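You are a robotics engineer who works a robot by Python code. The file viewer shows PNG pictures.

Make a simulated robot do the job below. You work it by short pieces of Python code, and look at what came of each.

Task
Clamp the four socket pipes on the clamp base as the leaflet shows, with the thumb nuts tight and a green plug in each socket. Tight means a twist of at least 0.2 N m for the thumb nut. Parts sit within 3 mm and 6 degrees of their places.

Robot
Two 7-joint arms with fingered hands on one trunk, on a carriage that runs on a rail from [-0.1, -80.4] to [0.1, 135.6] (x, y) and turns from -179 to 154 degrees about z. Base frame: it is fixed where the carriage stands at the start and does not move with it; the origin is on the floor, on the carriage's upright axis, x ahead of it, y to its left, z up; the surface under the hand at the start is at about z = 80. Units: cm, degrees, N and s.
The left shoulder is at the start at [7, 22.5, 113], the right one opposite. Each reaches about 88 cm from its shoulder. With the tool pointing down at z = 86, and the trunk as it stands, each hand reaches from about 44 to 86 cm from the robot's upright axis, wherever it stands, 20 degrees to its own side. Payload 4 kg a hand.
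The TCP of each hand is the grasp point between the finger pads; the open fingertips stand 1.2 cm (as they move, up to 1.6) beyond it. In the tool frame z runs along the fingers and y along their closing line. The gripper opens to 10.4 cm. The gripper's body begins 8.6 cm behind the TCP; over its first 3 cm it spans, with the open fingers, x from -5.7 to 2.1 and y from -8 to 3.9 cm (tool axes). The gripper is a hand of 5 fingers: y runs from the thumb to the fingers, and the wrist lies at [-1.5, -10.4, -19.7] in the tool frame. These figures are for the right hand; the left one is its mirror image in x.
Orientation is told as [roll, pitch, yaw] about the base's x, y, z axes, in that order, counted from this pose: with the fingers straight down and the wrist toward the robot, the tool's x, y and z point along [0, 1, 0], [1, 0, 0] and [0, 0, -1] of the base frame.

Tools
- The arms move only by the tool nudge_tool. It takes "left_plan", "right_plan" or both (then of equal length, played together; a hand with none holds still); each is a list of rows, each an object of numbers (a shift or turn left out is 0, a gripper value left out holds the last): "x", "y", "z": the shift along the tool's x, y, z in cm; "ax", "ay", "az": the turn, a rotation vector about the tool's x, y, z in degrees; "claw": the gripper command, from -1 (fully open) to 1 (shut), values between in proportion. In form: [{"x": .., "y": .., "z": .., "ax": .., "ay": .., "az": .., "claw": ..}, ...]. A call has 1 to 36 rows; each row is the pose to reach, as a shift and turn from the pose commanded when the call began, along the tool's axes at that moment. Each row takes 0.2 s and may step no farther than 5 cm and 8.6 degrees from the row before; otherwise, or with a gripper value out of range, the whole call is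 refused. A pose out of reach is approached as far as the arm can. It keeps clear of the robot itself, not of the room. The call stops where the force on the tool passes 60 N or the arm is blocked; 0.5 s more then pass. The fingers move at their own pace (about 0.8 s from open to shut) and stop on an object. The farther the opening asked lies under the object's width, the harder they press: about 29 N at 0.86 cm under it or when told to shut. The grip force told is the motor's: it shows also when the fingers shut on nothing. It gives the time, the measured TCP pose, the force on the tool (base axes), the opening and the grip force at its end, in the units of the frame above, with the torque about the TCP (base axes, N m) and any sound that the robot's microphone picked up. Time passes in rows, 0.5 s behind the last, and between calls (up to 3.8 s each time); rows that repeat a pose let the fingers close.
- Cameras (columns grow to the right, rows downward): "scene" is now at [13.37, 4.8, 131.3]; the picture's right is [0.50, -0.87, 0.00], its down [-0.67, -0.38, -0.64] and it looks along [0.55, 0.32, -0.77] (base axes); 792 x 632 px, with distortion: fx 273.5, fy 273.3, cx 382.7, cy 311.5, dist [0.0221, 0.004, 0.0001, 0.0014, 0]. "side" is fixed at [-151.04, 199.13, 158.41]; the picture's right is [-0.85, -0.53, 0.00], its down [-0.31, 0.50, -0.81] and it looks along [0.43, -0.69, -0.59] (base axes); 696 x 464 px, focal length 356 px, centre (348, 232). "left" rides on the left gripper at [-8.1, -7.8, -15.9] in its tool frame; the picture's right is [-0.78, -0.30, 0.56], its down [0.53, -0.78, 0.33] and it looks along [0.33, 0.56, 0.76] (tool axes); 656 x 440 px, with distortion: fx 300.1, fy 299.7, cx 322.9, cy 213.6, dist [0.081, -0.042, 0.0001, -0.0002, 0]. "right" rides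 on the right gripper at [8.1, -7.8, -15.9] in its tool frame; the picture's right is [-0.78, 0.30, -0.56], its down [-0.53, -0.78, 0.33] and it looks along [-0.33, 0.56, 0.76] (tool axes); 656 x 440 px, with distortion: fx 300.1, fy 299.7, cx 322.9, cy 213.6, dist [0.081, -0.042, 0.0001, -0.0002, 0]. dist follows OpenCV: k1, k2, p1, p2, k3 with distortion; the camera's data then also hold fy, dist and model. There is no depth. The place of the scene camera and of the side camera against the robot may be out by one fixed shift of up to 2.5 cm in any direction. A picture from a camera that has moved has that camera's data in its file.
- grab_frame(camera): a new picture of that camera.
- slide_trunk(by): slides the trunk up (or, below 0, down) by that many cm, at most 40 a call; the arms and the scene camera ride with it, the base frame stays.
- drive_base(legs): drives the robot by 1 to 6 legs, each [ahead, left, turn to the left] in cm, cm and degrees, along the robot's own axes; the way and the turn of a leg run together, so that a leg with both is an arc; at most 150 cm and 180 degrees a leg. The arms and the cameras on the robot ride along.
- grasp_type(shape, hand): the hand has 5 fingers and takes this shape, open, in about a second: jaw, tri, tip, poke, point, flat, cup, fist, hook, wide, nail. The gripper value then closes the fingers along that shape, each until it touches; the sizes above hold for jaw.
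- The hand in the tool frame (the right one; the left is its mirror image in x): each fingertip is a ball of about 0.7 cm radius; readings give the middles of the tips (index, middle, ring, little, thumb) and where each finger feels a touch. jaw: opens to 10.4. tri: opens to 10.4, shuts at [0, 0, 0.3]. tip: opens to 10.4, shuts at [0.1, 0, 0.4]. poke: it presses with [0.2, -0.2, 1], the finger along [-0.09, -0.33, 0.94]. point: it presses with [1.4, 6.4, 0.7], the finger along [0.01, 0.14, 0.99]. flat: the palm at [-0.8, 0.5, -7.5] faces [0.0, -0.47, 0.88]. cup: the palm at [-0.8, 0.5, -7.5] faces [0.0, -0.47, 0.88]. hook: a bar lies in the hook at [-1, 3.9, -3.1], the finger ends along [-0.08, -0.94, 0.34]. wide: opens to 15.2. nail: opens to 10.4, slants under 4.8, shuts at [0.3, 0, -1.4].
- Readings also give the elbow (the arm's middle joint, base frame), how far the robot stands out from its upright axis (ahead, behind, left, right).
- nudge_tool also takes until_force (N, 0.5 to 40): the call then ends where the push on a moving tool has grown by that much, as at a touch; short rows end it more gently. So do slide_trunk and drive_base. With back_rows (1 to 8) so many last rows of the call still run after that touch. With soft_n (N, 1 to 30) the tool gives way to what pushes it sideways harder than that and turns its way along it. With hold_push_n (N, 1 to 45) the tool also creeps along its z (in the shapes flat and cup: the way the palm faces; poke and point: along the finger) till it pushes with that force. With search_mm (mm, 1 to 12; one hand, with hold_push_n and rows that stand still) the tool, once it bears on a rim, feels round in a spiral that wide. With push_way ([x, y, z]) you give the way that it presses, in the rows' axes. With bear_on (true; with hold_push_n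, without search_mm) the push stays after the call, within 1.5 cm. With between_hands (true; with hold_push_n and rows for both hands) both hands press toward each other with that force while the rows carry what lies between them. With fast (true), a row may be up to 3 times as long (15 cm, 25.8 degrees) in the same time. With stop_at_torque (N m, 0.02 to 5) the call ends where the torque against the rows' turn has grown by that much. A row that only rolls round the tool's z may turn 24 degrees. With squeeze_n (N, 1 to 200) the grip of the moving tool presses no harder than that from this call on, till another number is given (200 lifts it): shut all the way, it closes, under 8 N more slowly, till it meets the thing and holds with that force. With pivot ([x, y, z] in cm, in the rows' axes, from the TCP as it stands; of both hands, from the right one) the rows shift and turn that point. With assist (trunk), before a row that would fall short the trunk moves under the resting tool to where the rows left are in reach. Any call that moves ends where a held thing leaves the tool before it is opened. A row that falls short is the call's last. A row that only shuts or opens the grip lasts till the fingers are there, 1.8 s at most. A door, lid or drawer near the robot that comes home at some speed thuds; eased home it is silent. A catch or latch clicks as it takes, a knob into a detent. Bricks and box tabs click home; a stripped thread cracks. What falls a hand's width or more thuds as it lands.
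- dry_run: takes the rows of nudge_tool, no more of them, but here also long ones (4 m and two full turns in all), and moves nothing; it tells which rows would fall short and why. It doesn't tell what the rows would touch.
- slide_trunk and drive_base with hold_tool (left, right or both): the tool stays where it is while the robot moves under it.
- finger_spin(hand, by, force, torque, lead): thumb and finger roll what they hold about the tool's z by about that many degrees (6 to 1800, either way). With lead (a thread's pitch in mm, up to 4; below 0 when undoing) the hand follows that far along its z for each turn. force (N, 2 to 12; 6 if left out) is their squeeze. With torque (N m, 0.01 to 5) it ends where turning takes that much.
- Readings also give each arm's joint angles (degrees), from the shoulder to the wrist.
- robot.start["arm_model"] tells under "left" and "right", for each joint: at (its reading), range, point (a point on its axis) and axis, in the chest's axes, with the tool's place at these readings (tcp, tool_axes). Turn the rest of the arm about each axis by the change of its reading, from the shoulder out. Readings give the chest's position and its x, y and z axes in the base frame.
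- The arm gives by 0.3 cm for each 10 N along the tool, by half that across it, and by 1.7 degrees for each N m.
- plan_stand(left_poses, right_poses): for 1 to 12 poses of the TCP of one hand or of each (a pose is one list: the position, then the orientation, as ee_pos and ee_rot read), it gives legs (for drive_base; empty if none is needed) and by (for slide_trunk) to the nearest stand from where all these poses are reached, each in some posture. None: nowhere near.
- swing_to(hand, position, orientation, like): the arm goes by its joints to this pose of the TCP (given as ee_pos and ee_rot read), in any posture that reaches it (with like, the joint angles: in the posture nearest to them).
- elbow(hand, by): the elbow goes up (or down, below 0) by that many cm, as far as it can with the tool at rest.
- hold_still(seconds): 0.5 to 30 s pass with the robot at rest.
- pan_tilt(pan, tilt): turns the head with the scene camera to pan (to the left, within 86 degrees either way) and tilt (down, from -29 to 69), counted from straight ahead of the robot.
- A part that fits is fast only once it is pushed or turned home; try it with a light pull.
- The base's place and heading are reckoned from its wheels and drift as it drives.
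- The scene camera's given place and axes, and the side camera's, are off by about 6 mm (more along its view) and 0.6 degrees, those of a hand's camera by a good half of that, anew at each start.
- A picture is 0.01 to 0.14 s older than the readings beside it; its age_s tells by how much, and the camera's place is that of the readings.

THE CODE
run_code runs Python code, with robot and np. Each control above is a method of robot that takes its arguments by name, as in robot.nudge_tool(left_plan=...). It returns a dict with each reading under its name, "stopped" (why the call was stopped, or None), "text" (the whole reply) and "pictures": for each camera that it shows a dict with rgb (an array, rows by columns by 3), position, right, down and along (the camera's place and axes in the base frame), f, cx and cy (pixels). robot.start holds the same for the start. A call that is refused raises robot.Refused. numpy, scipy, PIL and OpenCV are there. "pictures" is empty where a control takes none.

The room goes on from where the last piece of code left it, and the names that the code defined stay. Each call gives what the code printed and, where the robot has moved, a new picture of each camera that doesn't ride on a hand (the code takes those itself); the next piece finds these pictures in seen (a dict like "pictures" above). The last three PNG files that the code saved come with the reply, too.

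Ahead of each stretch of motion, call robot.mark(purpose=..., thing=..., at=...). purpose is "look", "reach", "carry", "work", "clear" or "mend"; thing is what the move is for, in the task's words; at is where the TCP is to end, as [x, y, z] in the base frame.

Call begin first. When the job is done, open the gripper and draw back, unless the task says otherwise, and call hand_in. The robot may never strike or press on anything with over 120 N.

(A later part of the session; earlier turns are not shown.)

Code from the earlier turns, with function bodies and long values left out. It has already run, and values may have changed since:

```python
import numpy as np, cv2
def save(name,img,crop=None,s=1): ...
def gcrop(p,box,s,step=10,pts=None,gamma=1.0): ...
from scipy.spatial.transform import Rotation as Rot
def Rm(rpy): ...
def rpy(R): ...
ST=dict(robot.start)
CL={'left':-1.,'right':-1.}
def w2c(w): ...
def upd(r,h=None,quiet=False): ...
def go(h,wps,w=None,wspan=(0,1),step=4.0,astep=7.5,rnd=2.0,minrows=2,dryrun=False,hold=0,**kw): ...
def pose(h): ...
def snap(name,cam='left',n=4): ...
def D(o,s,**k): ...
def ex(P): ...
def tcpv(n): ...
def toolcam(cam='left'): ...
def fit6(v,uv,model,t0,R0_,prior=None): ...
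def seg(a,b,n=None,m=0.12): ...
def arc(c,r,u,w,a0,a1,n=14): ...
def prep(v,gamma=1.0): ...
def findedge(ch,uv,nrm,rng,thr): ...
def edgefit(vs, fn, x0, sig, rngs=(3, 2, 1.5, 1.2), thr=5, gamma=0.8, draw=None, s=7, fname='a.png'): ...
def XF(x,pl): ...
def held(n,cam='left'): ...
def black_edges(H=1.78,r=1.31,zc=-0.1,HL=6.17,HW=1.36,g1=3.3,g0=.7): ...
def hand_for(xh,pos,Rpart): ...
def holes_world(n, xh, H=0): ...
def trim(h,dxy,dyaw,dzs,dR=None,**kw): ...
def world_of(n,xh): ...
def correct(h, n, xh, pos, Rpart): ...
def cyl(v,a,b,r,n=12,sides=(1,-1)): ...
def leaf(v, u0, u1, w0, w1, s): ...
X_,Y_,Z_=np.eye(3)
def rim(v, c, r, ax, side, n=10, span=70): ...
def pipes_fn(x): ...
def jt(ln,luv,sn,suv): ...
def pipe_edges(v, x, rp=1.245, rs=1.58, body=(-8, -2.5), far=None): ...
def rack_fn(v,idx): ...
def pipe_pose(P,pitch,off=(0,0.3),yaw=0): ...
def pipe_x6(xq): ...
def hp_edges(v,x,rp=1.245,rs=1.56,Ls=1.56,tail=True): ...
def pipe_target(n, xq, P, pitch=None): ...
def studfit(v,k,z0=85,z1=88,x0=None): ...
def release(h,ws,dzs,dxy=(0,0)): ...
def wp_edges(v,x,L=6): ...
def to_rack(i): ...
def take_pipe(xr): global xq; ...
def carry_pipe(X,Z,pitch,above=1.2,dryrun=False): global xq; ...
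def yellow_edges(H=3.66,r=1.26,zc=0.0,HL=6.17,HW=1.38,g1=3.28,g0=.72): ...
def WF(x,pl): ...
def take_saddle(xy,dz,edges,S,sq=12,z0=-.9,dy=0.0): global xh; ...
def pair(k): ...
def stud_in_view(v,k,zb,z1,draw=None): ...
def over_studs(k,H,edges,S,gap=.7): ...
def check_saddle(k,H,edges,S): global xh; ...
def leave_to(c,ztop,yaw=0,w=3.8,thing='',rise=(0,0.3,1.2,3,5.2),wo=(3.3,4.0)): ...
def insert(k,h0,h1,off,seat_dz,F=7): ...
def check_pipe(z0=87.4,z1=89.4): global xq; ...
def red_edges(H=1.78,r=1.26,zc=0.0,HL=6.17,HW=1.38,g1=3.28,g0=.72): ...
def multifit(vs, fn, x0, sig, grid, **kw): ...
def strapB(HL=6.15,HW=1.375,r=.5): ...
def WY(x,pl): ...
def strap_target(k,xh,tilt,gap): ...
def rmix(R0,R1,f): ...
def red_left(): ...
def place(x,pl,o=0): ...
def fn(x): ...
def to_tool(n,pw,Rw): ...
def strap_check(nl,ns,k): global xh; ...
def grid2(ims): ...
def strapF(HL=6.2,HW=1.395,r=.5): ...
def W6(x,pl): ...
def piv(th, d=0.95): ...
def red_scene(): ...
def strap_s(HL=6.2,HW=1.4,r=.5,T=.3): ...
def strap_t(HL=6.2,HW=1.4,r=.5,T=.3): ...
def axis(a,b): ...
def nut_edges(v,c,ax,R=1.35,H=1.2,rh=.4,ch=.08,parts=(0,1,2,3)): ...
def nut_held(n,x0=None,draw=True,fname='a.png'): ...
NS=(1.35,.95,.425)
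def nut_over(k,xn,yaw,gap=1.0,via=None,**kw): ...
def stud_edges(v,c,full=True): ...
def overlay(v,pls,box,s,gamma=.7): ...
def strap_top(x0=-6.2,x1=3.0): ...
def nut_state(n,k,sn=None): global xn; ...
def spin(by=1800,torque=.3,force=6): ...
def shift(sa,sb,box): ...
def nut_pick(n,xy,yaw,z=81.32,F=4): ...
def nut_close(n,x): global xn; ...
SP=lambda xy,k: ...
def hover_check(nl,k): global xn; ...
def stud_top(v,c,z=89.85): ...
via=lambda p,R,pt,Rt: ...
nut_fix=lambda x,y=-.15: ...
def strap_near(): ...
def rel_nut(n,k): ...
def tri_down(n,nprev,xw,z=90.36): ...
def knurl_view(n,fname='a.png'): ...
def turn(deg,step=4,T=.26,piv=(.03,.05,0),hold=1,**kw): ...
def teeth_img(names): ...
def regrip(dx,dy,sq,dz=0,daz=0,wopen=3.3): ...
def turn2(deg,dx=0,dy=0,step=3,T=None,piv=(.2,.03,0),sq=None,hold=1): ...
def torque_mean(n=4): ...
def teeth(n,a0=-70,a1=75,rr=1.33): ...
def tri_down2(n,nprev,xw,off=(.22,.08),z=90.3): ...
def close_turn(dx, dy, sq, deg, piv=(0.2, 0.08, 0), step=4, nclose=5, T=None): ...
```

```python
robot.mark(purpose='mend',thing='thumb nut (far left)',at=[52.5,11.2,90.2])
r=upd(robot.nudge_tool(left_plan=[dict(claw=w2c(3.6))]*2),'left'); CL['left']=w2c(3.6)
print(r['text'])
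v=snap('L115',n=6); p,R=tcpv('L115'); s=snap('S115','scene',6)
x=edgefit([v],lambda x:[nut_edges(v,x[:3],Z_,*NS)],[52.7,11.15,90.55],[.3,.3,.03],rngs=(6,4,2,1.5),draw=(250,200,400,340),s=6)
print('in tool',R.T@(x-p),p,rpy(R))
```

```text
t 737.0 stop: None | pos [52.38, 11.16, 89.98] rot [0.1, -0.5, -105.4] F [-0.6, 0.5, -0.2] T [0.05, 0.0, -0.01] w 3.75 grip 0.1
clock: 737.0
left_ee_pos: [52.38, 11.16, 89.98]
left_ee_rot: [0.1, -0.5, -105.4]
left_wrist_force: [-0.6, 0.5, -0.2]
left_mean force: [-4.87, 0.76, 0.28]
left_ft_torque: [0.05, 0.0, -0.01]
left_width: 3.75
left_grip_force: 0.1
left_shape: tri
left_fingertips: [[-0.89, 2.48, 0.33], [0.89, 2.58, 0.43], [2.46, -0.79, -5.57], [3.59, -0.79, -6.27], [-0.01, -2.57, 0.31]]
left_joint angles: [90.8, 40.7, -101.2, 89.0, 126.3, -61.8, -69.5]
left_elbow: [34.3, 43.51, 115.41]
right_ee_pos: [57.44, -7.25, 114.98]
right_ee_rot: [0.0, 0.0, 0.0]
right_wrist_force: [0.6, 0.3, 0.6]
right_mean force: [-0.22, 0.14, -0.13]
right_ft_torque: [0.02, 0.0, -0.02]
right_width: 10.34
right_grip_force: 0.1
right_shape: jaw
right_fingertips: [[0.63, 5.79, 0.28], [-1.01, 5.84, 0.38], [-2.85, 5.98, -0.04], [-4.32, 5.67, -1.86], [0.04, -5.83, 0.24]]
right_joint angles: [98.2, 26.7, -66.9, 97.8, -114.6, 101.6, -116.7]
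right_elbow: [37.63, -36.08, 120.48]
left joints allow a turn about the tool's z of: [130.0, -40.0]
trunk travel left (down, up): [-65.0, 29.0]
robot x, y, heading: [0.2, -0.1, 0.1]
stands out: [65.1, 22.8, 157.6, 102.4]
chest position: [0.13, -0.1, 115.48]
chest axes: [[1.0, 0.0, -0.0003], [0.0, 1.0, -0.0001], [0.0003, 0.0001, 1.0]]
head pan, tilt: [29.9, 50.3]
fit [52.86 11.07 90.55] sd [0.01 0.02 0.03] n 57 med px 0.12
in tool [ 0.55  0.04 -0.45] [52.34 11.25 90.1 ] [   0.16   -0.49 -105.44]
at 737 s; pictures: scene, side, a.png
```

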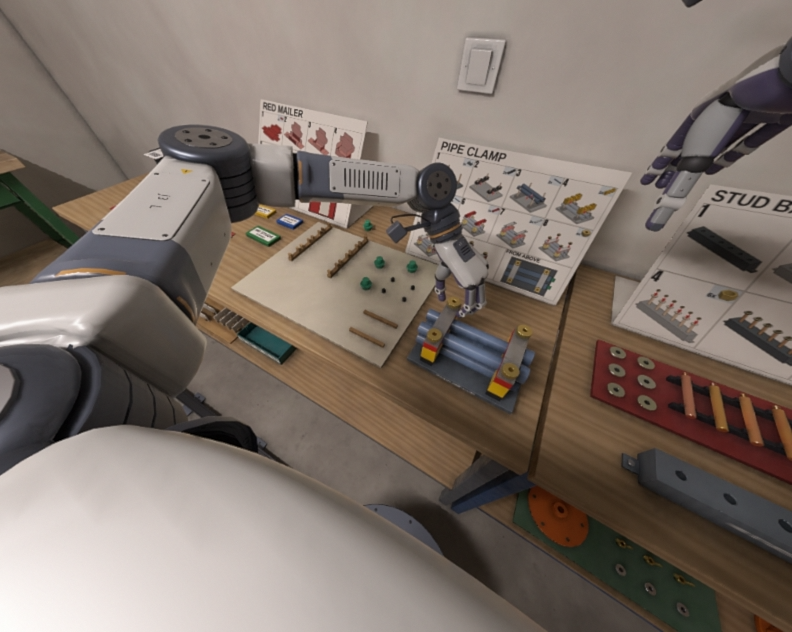

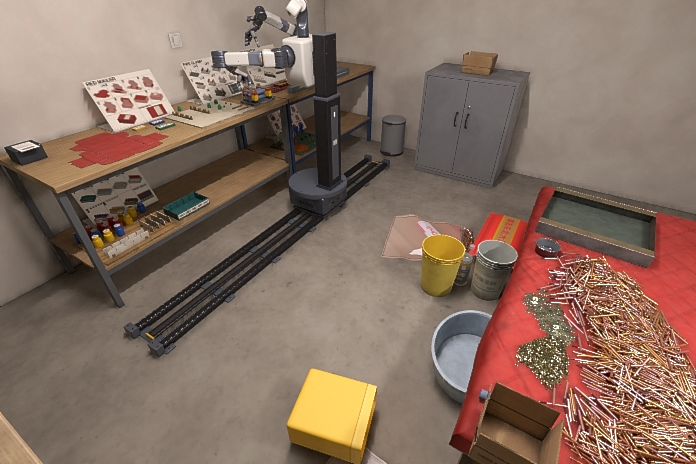

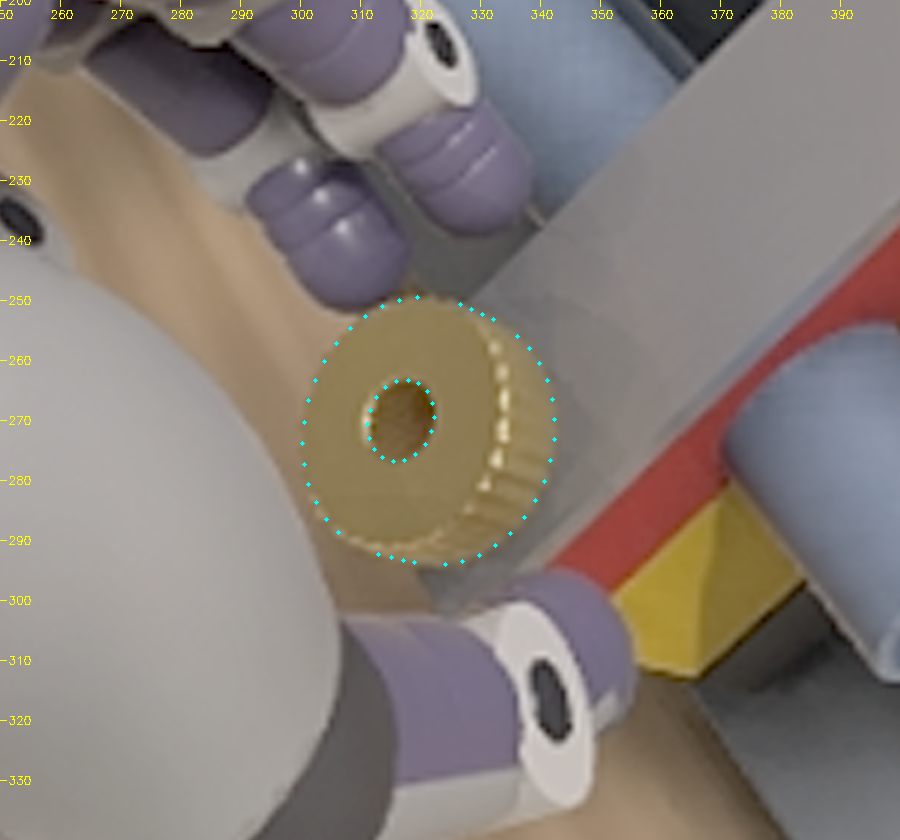

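```python
am=robot.start['arm_model']
for h in am:
    print(h); 
    a=am[h]
    print(a if not isinstance(a,dict) else {k:v for k,v in a.items()})
print(robot.start['text'][:3000])
```

```text
left
{'at': [72.54, 59.3, -18.91, 105.93, 69.93, -115.15, 25.89], 'range': [[-66.0, 170.0], [-23.0, 147.0], [-147.0, 147.0], [2.0, 144.0], [-164.0, 164.0], [-115.0, 115.0], [-172.0, 172.0]], 'point': [[7.0, 15.5, 0.0], [7.0, 22.5, 0.0], [11.96, 31.27, -1.56], [24.65, 51.4, -3.57], [29.94, 48.92, 5.08], [38.53, 40.32, 23.13], [41.84, 40.33, 18.74]], 'axis': [[0.0, -1.0, 0.0], [0.2999, 0.0, 0.954], [-0.487, -0.8599, 0.1531], [0.6788, -0.4829, -0.5531], [-0.3948, 0.3951, -0.8295], [-0.3485, -0.8997, -0.2627], [-0.6017, -0.0001, 0.7987]], 'slides': [False, False, False, False, False, False, False], 'tcp': [48.97, 38.83, 3.4], 'tool_axes': [[-0.0003, 1.0, -0.0001], [1.0, 0.0003, -0.0002], [-0.0002, -0.0001, -1.0]]}
right
{'at': [101.4, 25.88, -66.86, 95.13, -112.33, 102.41, -117.91], 'range': [[-66.0, 170.0], [-23.0, 147.0], [-147.0, 147.0], [2.0, 144.0], [-164.0, 164.0], [-115.0, 115.0], [-172.0, 172.0]], 'point': [[7.0, -15.5, 0.0], [7.0, -22.5, 0.0], [15.99, -26.95, 1.81], [37.62, -35.68, 6.97], [41.84, -27.57, 11.99], [46.97, -8.79, 21.71], [50.28, -8.79, 17.32]], 'axis': [[0.0, -1.0, 0.0], [0.1976, 0.0, -0.9803], [0.882, -0.4364, 0.1778], [-0.3499, -0.3536, 0.8675], [0.2357, 0.863, 0.4468], [-0.7058, 0.468, -0.5318], [0.6018, 0.0001, -0.7986]], 'slides': [False, False, False, False, False, False, False], 'tcp': [57.41, -7.29, 1.98], 'tool_axes': [[-0.0002, 1.0, 0.0001], [1.0, 0.0002, 0.0], [0.0, 0.0001, -1.0]]}
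clock: 0.0
left_ee_pos: [49.03, 38.83, 116.47]
left_ee_rot: [0.0, -0.1, 0.0]
left_wrist_force: [0.8, 0.6, -0.1]
left_ft_torque: [0.0, 0.02, -0.03]
left_width: 10.36
left_grip_force: 0.1
left_shape: jaw
left_fingertips: [[-0.6, 5.8, 0.3], [1.12, 5.96, 0.39], [2.73, 6.03, -0.04], [4.37, 5.69, -1.88], [-0.02, -5.87, 0.17]]
left_joint angles: [72.5, 59.3, -18.9, 105.9, 69.9, -115.2, 25.9]
left_elbow: [24.43, 51.21, 109.41]
right_ee_pos: [57.41, -7.3, 114.99]
right_ee_rot: [0.0, 0.0, 0.0]
right_wrist_force: [-0.5, 0.4, 0.1]
right_ft_torque: [0.03, -0.01, 0.02]
right_width: 10.34
right_grip_force: 0.0
right_shape: jaw
right_fingertips: [[0.63, 5.79, 0.28], [-1.01, 5.84, 0.38], [-2.85, 5.98, -0.04], [-4.32, 5.67, -1.86], [0.04, -5.83, 0.24]]
right_joint angles: [101.4, 25.9, -66.9, 95.1, -112.3, 102.4, -117.9]
right_elbow: [37.64, -35.76, 119.88]
trunk travel left (down, up): [-62.5, 31.5]
robot x, y, heading: [0.2, -0.1, 0.1]
stands out: [65.0, 22.8, 157.6, 102.4]
chest position: [-0.13, -0.05, 112.97]
chest axes: [[1.0, 0.0, 0.0], [0.0, 1.0, 0.0], [0.0, 0.0, 1.0]]
head pan, tilt: [29.9, 50.3]
at 737 s; pictures: none, as the robot has not moved
```

```python
p0,R0=pose('left'); pL,RL=tcpv('L115'); xw=x+(p0-pL)*0
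Rt=Rm([0,0,-42]); tgt=np.r_[xw[:2],90.3]-Rt@[.12,.04,0]
d=tgt-pL
r=go('left',[[*(p0+d*[.8,.8,1]+[0,0,.15]),0,0,-90],[*(p0+d),0,0,-42]],w=4.3,wspan=(0,.15),hold=1,rnd=.1,until_force=5)
v=snap('L116',n=6); p,R=tcpv('L116'); print(p,rpy(R),r['left_joint angles'],r['chest position'])
x=edgefit([v],lambda x:[nut_edges(v,x[:3],Z_,*NS)],[*xw[:2],90.55],[.3,.3,.03],rngs=(6,4,2,1.5),draw=(250,200,400,340),s=6)
print('in tool',R.T@(x-p)); print(r['left_fingertips'])
def nut_tool(n):
    t=held(n); return multifit([t],lambda x:[nut_edges(t,x[:3],-Z_,*NS,parts=(0,1))],[0.1,.06,-.27],[.3,.3,.02],[(0,np.arange(-.7,.71,.1)),(1,np.arange(-.4,.41,.1))])
nut_tool('L116')
```

```text
t 739.5 stop: None | pos [53.31, 10.86, 90.42] rot [0.0, -0.1, -41.7] F [0.1, 0.1, -0.2] T [0.02, 0.01, -0.02] w 4.26 grip 0.1
[53.21 10.81 90.44] [  0.15  -0.1  -41.76] [107.7, 43.8, -122.0, 112.9, 70.3, -34.8, 38.9] [0.09, -0.11, 115.48]
fit [52.86 11.06 90.54] sd [0.02 0.01 0.03] n 55 med px 0.11
in tool [-0.05 -0.43 -0.11]
[[-0.91, 2.86, 0.36], [0.83, 2.86, 0.48], [2.46, -0.79, -5.57], [3.59, -0.79, -6.27], [0.02, -2.91, 0.27]]
fit [-0.14 -0.51 -0.27] sd [0.01 0.01 0.02] n 32 med px 0.14
at 740 s; pictures: scene, side, a.png
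```

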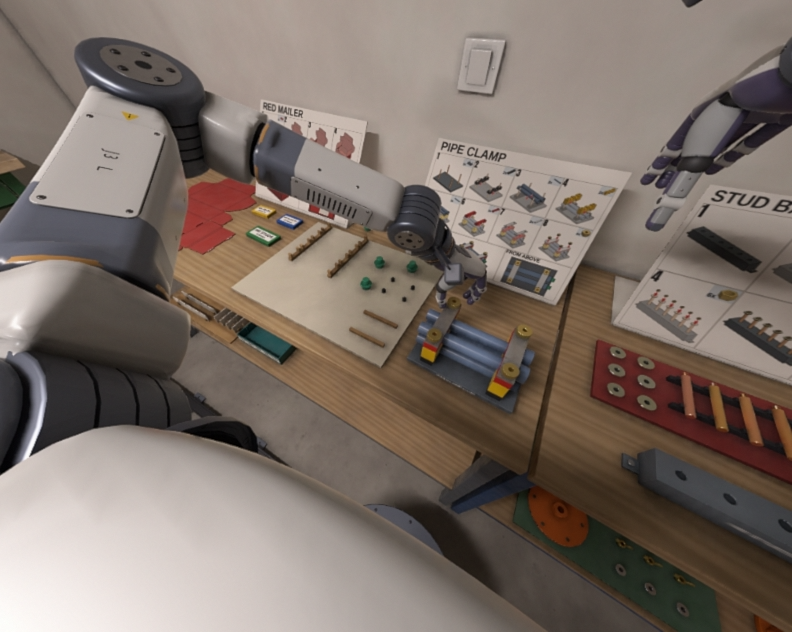

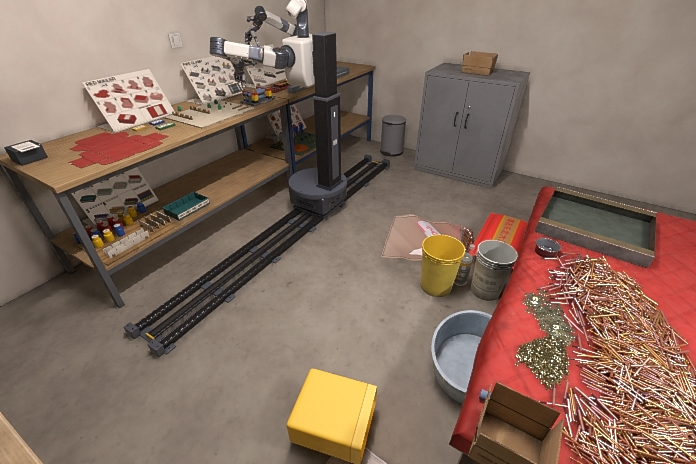

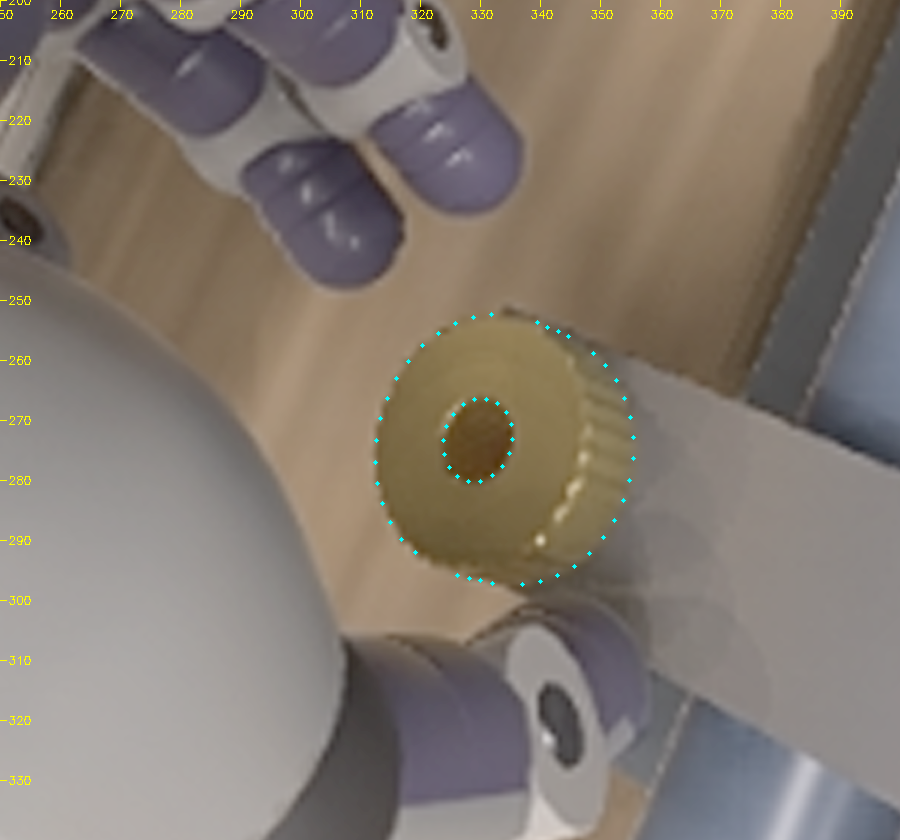

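```python
xt=np.array([-.1,-.47,-.17])
rows=[dict(x=(xt[0]-.12)*f*.7,y=(xt[1]-.04)*f*.7,z=.08*f,az=9*f,claw=w2c(4.3-.6*f)) for f in (1/3,2/3,1,1)]
r=upd(robot.nudge_tool(left_plan=rows,until_force=5),'left'); CL['left']=w2c(3.7)
v=snap('L117',n=6); p,R=tcpv('L117'); print(p,rpy(R),r['left_joint angles'],r['chest position'])
x=edgefit([v],lambda x:[nut_edges(v,x[:3],Z_,*NS)],[52.86,11.06,90.55],[.3,.3,.03],rngs=(6,4,2,1.5),draw=(250,200,400,340),s=6)
print('in tool',R.T@(x-p)); nut_tool('L117')
```

```text
t 740.9 stop: None | pos [52.94, 11.04, 90.29] rot [0.1, -0.2, -50.6] F [-0.4, -0.2, 0.7] T [0.03, -0.05, -0.01] w 3.84 grip 0.1
[52.79 11.   90.21] [  0.31  -0.18 -50.65] [108.9, 44.1, -123.9, 111.0, 82.4, -30.3, 20.4] [-0.05, 0.1, 115.46]
fit [52.87 11.13 90.41] sd [0.05 0.01 0.07] n 57 med px 0.14
in tool [ 0.15 -0.05 -0.2 ]
fit [ 0.11 -0.09 -0.27] sd [0.01 0.01 0.02] n 34 med px 0.11
at 741 s; pictures: scene, side, a.png
```

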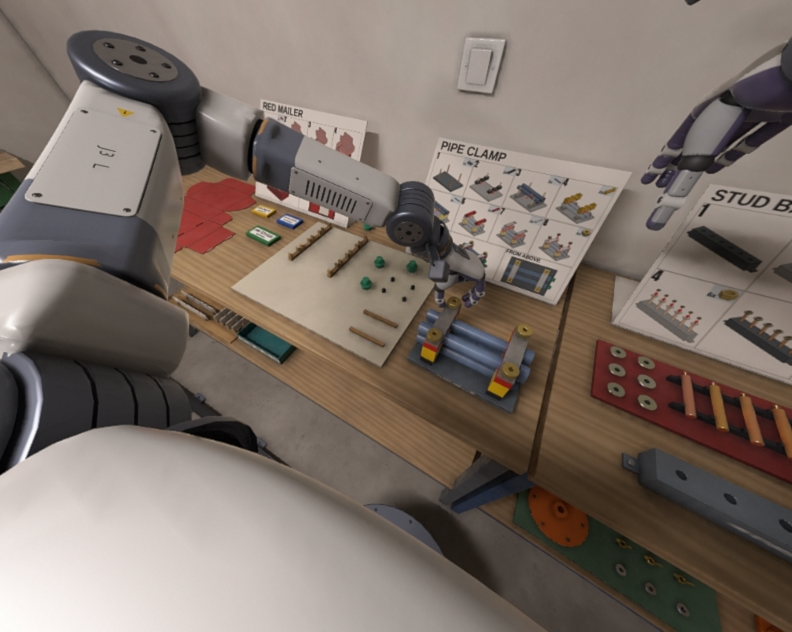

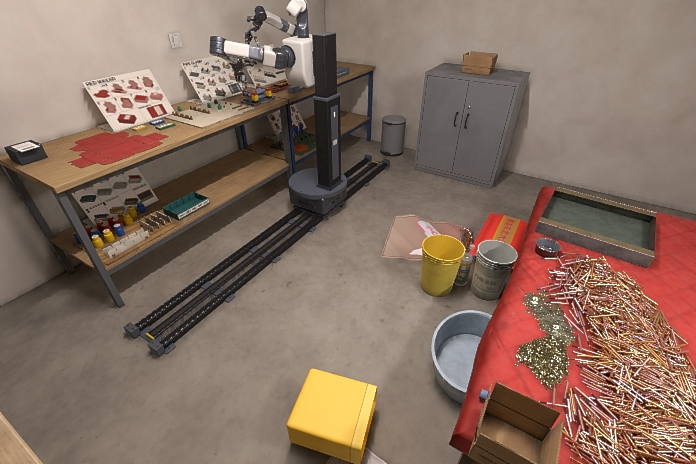

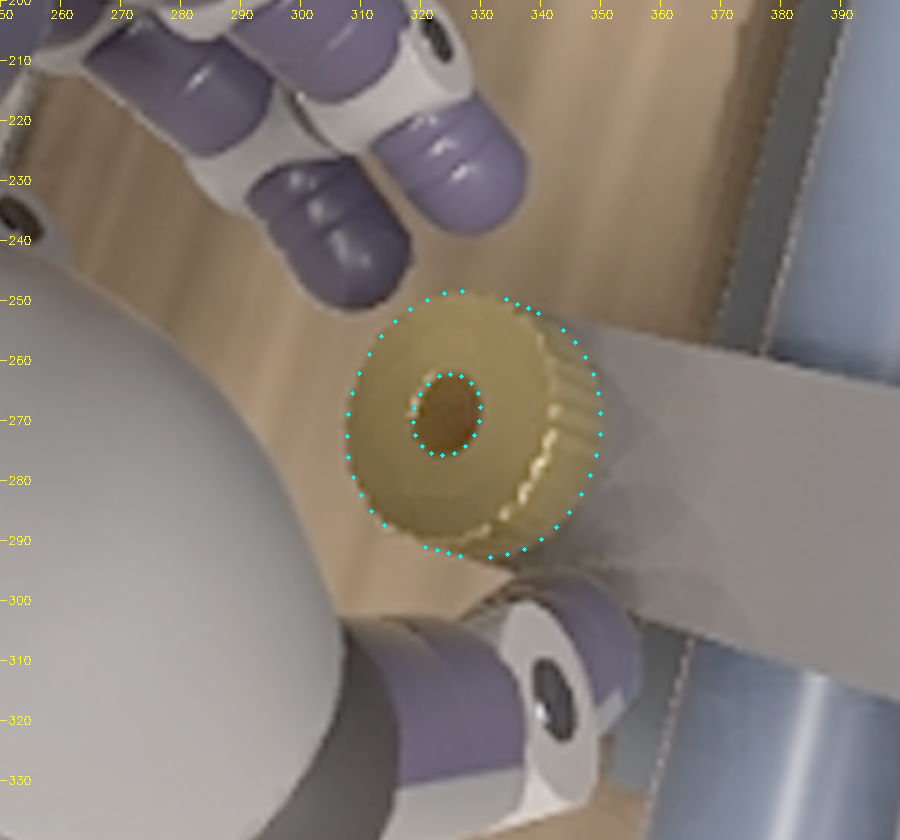

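```python
robot.mark(purpose='work',thing='thumb nut (far left)',at=[52.8,11.05,90.25])
r=close_turn(0,-.03,24,18,piv=(.11,-.03,0),step=4.5,nclose=4)
print(r['left_joint angles'],r['chest position'])
v=snap('L118',n=6); nut_tool('L118'); save('a.png',gcrop(v,(270,200,390,320),7,gamma=.7))
```

```text
t 743.7 stop: None | pos [52.92, 11.25, 90.28] rot [0.5, -0.3, -68.3] F [3.1, 2.1, 1.5] T [-0.01, 0.01, 0.21] w 1.73 grip 23.6
tips [[-0.89, 1.59, 0.43], [0.86, 1.39, 0.29], [-0.44, -1.68, 0.29]] touch [[-0.87, 1.19, 0.41], [0.65, 1.1, 0.32], [-0.37, -1.36, 0.39]]
[103.8, 45.3, -117.4, 104.6, 107.6, -34.7, -20.3] [0.05, 0.07, 115.36]
fit [-0.09 -0.02 -0.27] sd [0.01 0.01 0.02] n 33 med px 0.17
at 744 s; pictures: scene, side, a.png
```

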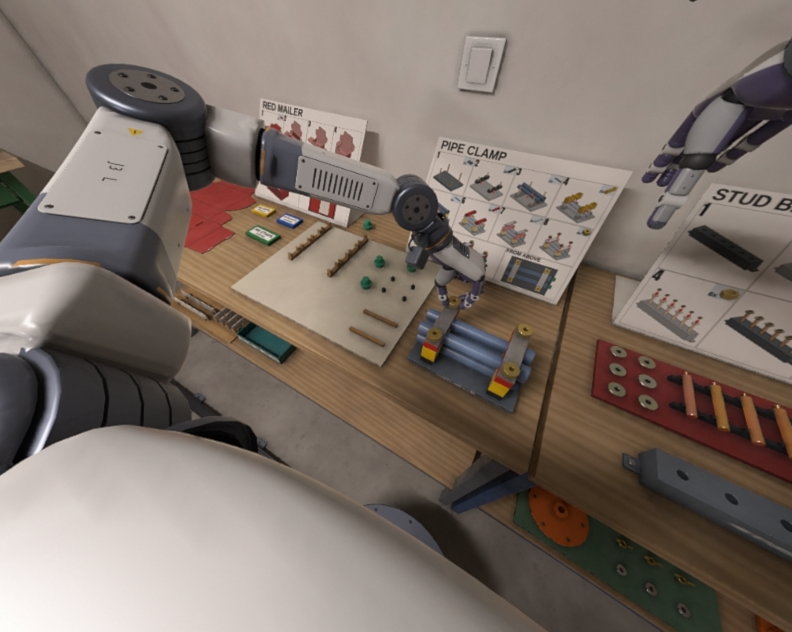

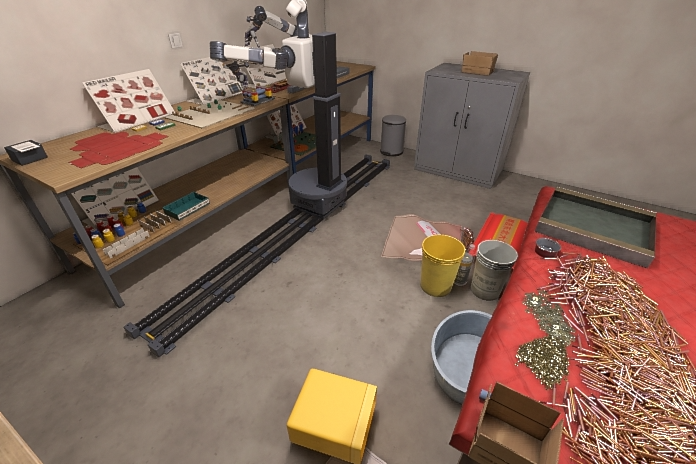

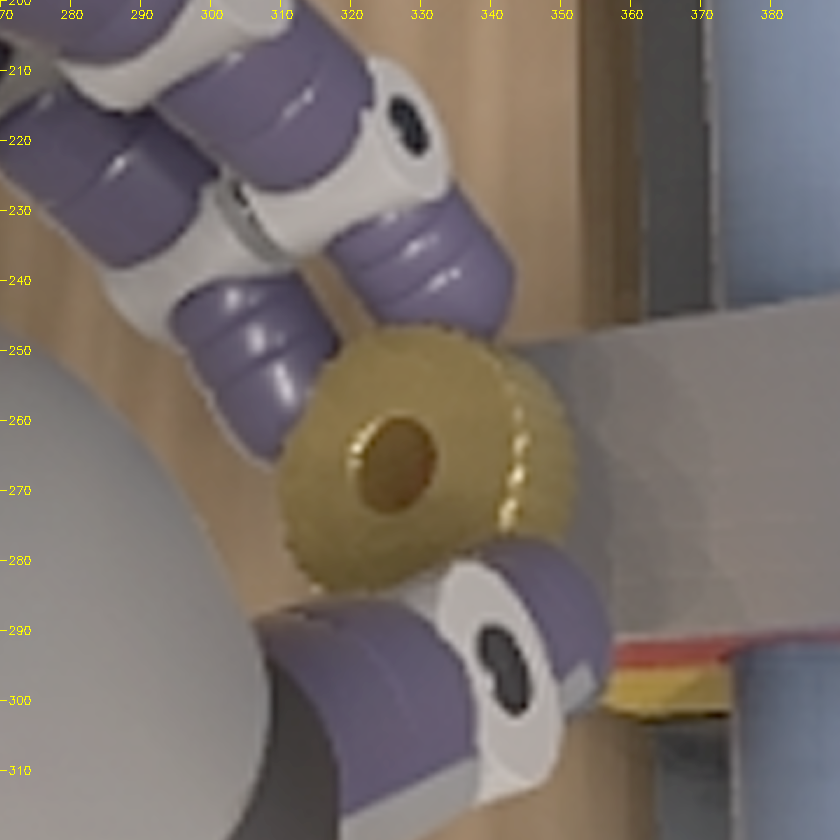

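```python
r=turn2(10,dx=0,dy=0,step=3.4,piv=(.03,0,0),sq=27)
v=snap('L119',n=6); nut_tool('L119'); save('a.png',gcrop(v,(270,200,390,320),7,gamma=.7))
```

```text
t 744.7 stop: None | pos [52.65, 11.12, 90.3] rot [-0.2, -0.3, -78.6] F [-5.0, -0.6, 1.7] T [0.01, -0.01, 0.15] w 1.83 grip 26.8
tips [[-0.92, 1.38, 0.27], [1.04, 1.51, 0.25], [-0.36, -1.6, 0.2]] touch [[-0.73, 1.0, 0.3], [0.89, 1.22, 0.24], [-0.24, -1.22, 0.11]] []
fit [ 0.27  0.02 -0.27] sd [0.01 0.01 0.02] n 31 med px 0.14
at 745 s; pictures: scene, side, a.png
```

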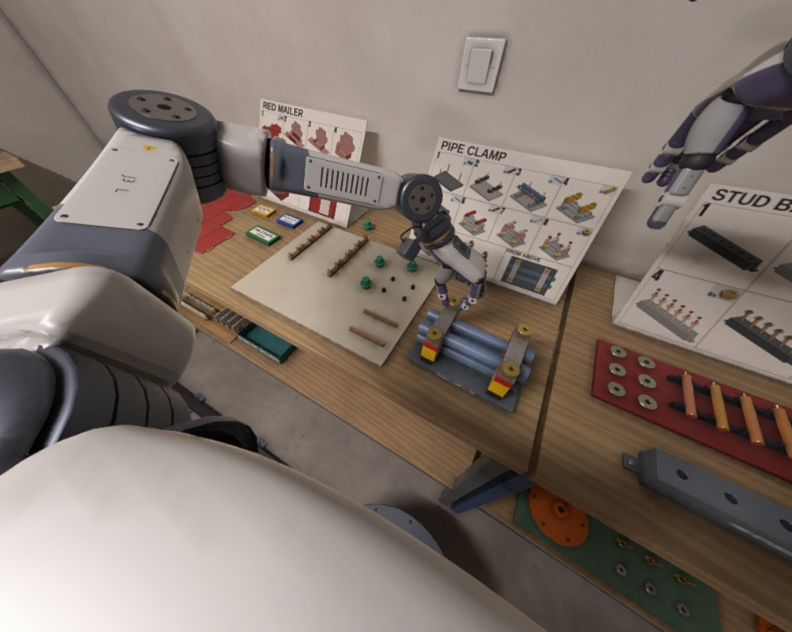

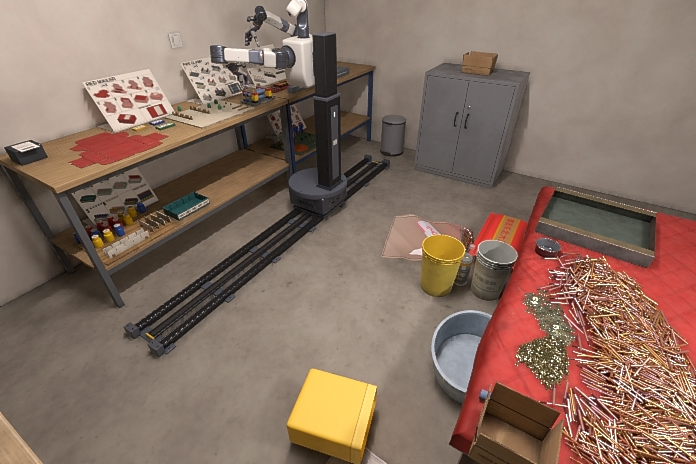

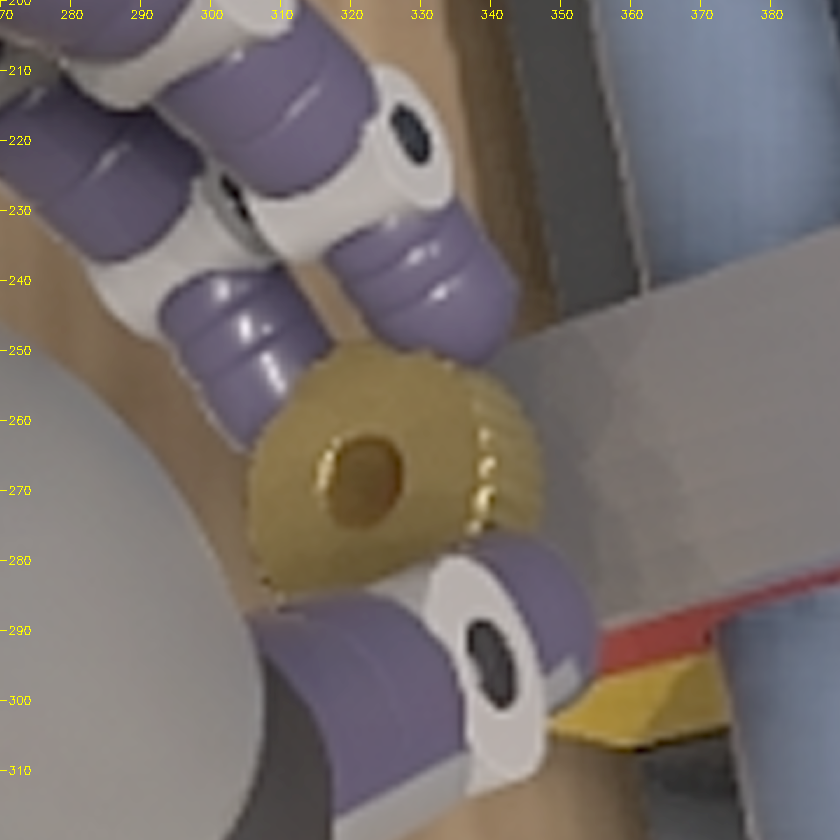

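```python
def turn3(deg,dx=0,dy=0,step=3,T=None,piv=(.1,0,0),sq=None,hold=0):
    n=int(round(abs(deg)/step)); rows=[dict(az=deg*(i+1)/n,x=dx*(i+1)/n,y=dy*(i+1)/n,claw=1) for i in range(n)]; rows+=[rows[-1]]*hold; kw={}
    if T: kw['stop_at_torque']=T
    if sq: kw['squeeze_n']=sq
    r=upd(robot.nudge_tool(left_plan=rows,pivot=list(piv),**kw),'left')
    print('tips',[r['left_fingertips'][i] for i in(0,1,4)],[l for l in r['text'].split('\n') if 'sound' in l or 'heard' in l or 'stopped' in l]); return r
def nv(n):
    v=snap(n,n=4); x=nut_tool(n); save('a.png',gcrop(v,(270,200,390,320),5,gamma=.7)); return x
r=turn3(12,dx=.24,piv=(.15,0,0))
xt=nv('L120')
```

```text
t 745.9 stop: None | pos [52.69, 11.14, 90.31] rot [0.0, 0.0, -90.5] F [-6.1, -0.8, -0.2] T [-0.06, 0.0, 0.29] w 1.84 grip 27.0
tips [[-0.93, 1.38, 0.35], [0.88, 1.58, 0.32], [-0.57, -1.54, 0.19]] []
fit [ 0.22 -0.01 -0.27] sd [0.01 0.01 0.02] n 32 med px 0.15
at 746 s; pictures: scene, side, a.png
```

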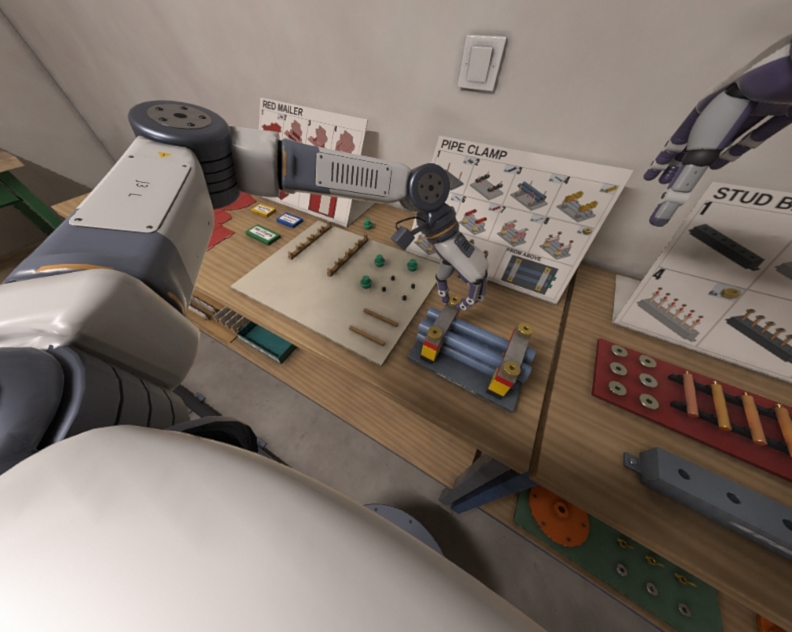

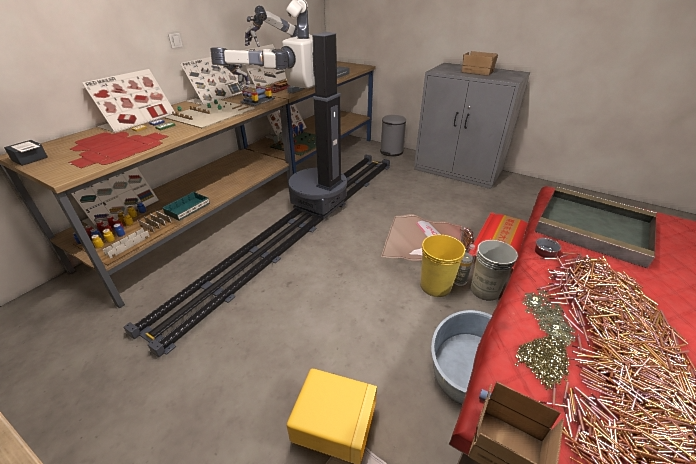

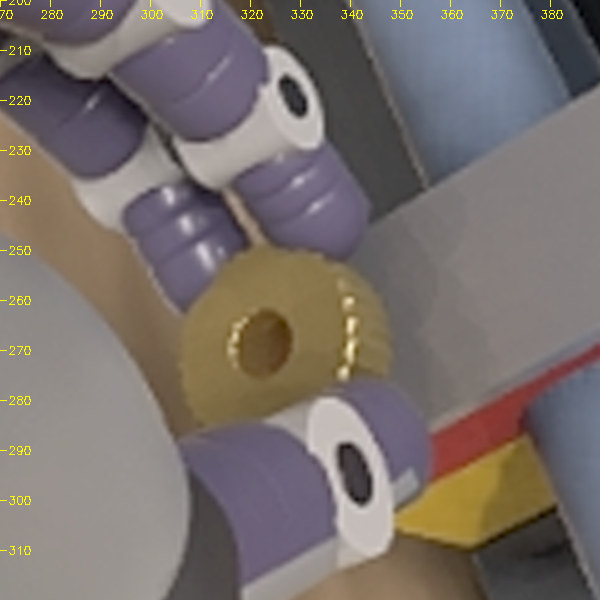

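```python
torque_mean(2)
```

```text
Tz [0.31, 0.32] mean 0.315 F [-6.6 -0.2  0.4] tips [[-1.0, 1.32, 0.37], [0.88, 1.58, 0.32], [-0.43, -1.66, 0.23]] 27.3
at 747 s; pictures: scene, side
```

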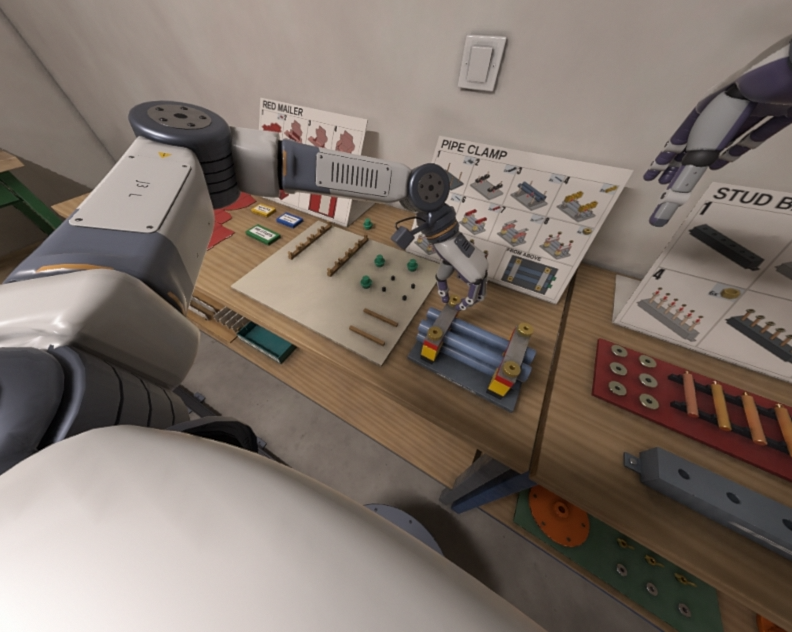

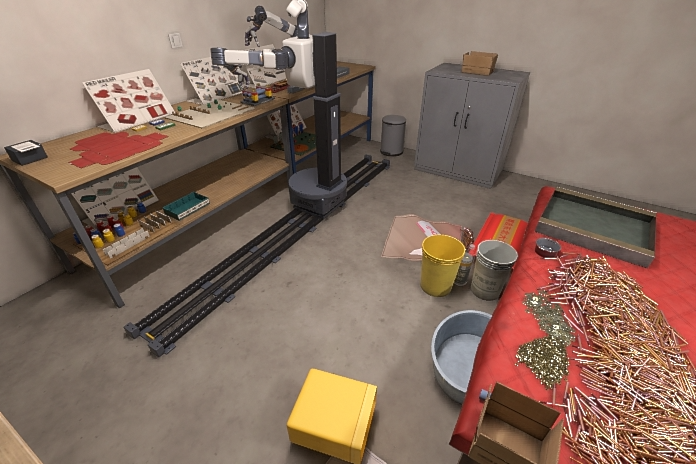

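```python
robot.mark(purpose='clear',thing='thumb nut (far left)',at=[52.8,11.1,93])
CL['left']=1
r=release('left',[3.2,4.2,4.2,4.2],[0,.2,1.2,2.6])
robot.mark(purpose='reach',thing='thumb nut (far right)',at=[52.6,-2.8,90.3])
Rt=Rm([0,0,-50]); tgt=np.r_[52.6,-2.8,92.7]-Rt@[.12,0,0]
r=go('left',[[52.7,4,93.8,0,0,-68],[*tgt,0,0,-50]],w=4.2,hold=1)
def hover_fit(n,xy):
    v=snap(n,n=6); p,R=tcpv(n); print(p,rpy(R),ST['left_joint angles'],ST['chest position'])
    x=multifit([v],lambda x:[nut_edges(v,x[:3],Z_,*NS)],[*xy,90.55],[.3,.3,.03],[(0,np.arange(-.6,.61,.1)),(1,np.arange(-.6,.61,.1))],draw=(250,200,400,340),s=5)
    print('in tool',R.T@(x-p)); return x
x=hover_fit('L121',(52.6,-2.8))
```

```text
t 749.6 stop: None | pos [52.86, 11.13, 92.84] rot [0.1, -0.1, -90.8] F [0.6, -0.1, -0.4] T [0.01, -0.04, -0.02] w 4.2 grip 0.1
t 751.9 stop: None | pos [52.78, -2.77, 92.79] rot [0.1, -0.3, -50.2] F [0.1, -0.7, -0.6] T [-0.02, -0.01, 0.04] w 4.2 grip 0.1
[52.72 -2.97 92.94] [  0.04  -0.18 -50.07] [113.7, 20.5, -123.5, 105.0, 78.6, -30.2, 44.4] [-0.08, 0.04, 115.02]
fit [52.71 -2.91 90.55] sd [0.02 0.01 0.03] n 56 med px 0.14
in tool [ 0.03 -0.05  2.39]
at 752 s; pictures: scene, side, a.png
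```

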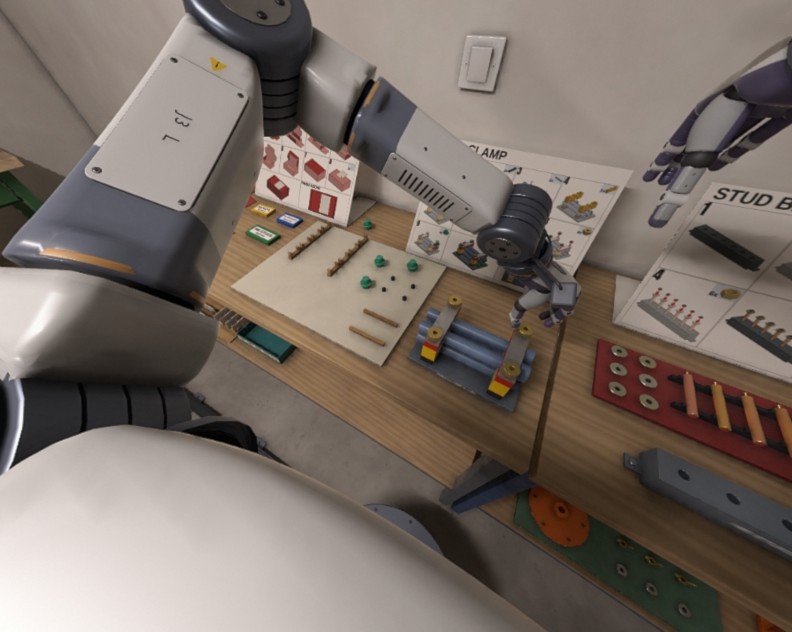

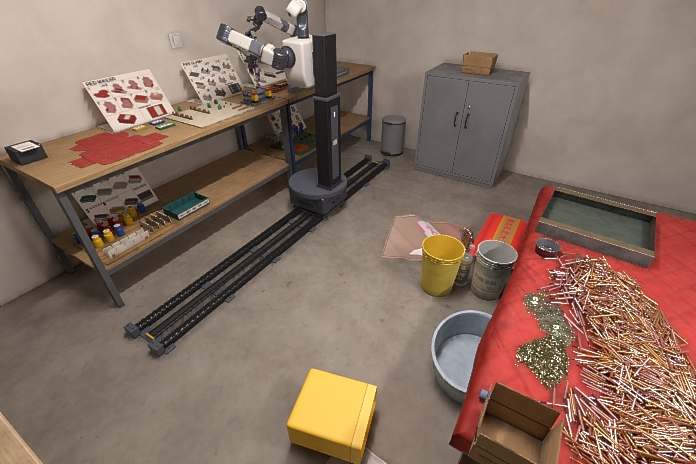

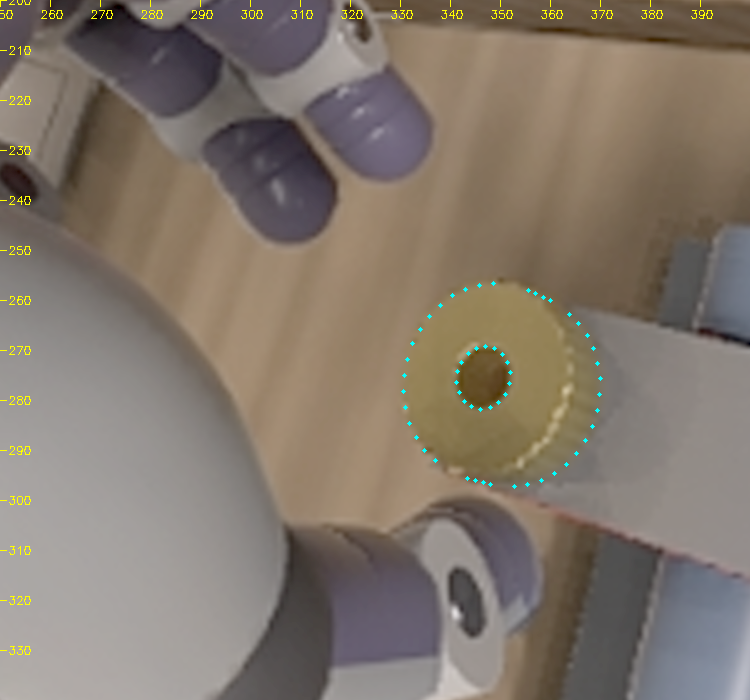

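```python
def down3(n,nprev,xw,off=(.15,0),z=90.3,daz=8):
    p,R=tcpv(nprev); Rz=Rot.from_euler('z',-daz,degrees=True).as_matrix()
    d=np.r_[xw[:2],z]-Rz@R@[off[0],off[1],0]-p; dt=R.T@d
    rows=[dict(x=dt[0],y=dt[1],z=dt[2]*f,az=daz*f,claw=w2c(4.2-.4*f)) for f in (.2,.5,.8,1,1)]
    r=upd(robot.nudge_tool(left_plan=rows,until_force=5),'left'); CL['left']=w2c(3.8); print(r.get('left_touch'))
    v=snap(n,n=6); p,R=tcpv(n); print(p,rpy(R))
    xt=nut_tool(n); save('a.png',gcrop(v,(270,200,390,320),5,gamma=.7)); return xt
xt=down3('L122','L121',x)
```

```text
t 753.5 stop: None | pos [52.54, -2.74, 90.13] rot [0.2, -0.2, -57.7] F [-0.3, 0.3, 0.4] T [0.0, -0.04, -0.02] w 3.85 grip 0.1
None
[52.54 -2.74 90.1 ] [  0.23  -0.05 -57.76]
fit [ 0.12  0.23 -0.28] sd [0.01 0.01 0.02] n 34 med px 0.17
at 753 s; pictures: scene, side, a.png
```

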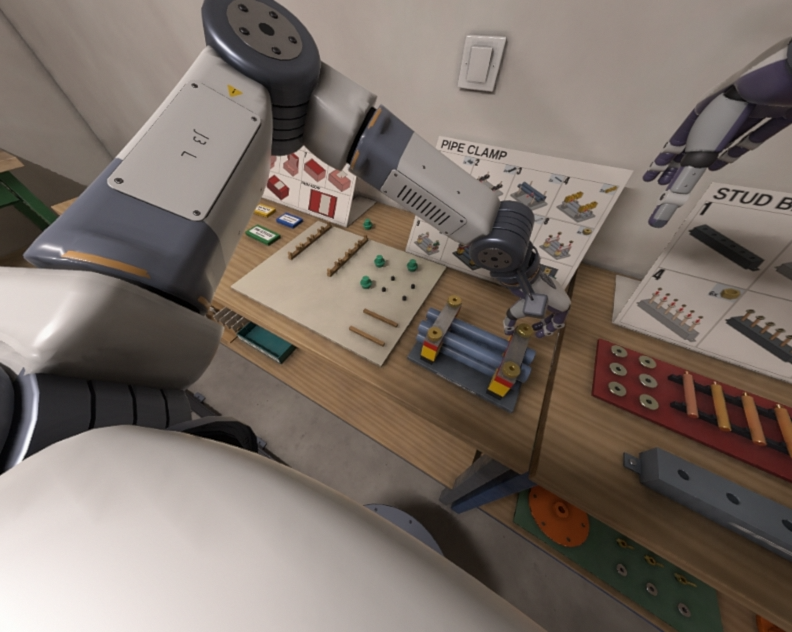

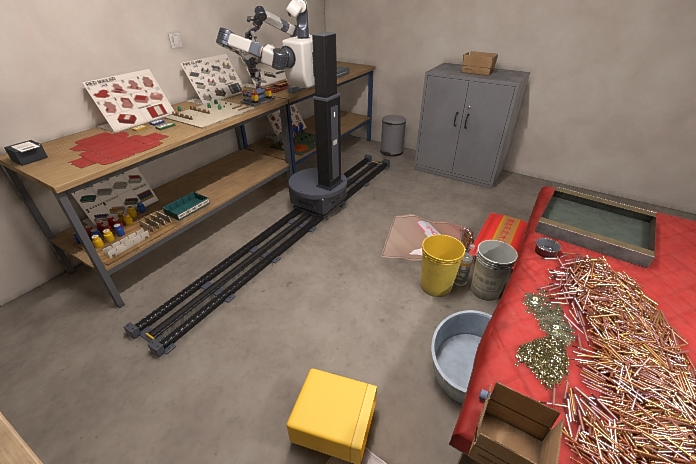

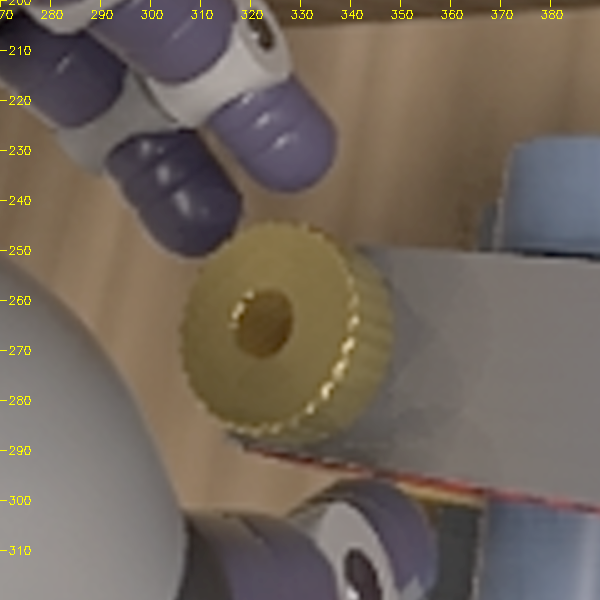

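```python
robot.mark(purpose='work',thing='thumb nut (far right)',at=[52.6,-2.85,90.2])
r=close_turn(-.03,.13,24,20,piv=(.1,0.03,0),step=5,nclose=4)
xt=nv('L123')
```

```text
t 757.1 stop: None | pos [52.79, -3.26, 90.22] rot [0.2, -0.5, -77.6] F [0.7, -5.6, 0.5] T [-0.11, -0.02, 0.04] w 0.47 grip 23.7
tips [[-1.05, 0.89, 0.61], [0.85, 0.67, 0.46], [-0.48, -1.88, 0.15]] touch [[-0.93, 0.7, 0.56], [0.68, 0.6, 0.52], [-0.42, -1.61, 0.23]]
fit [-0.09 -0.35 -0.27] sd [0.01 0.01 0.02] n 29 med px 0.12
at 757 s; pictures: scene, side, a.png
```

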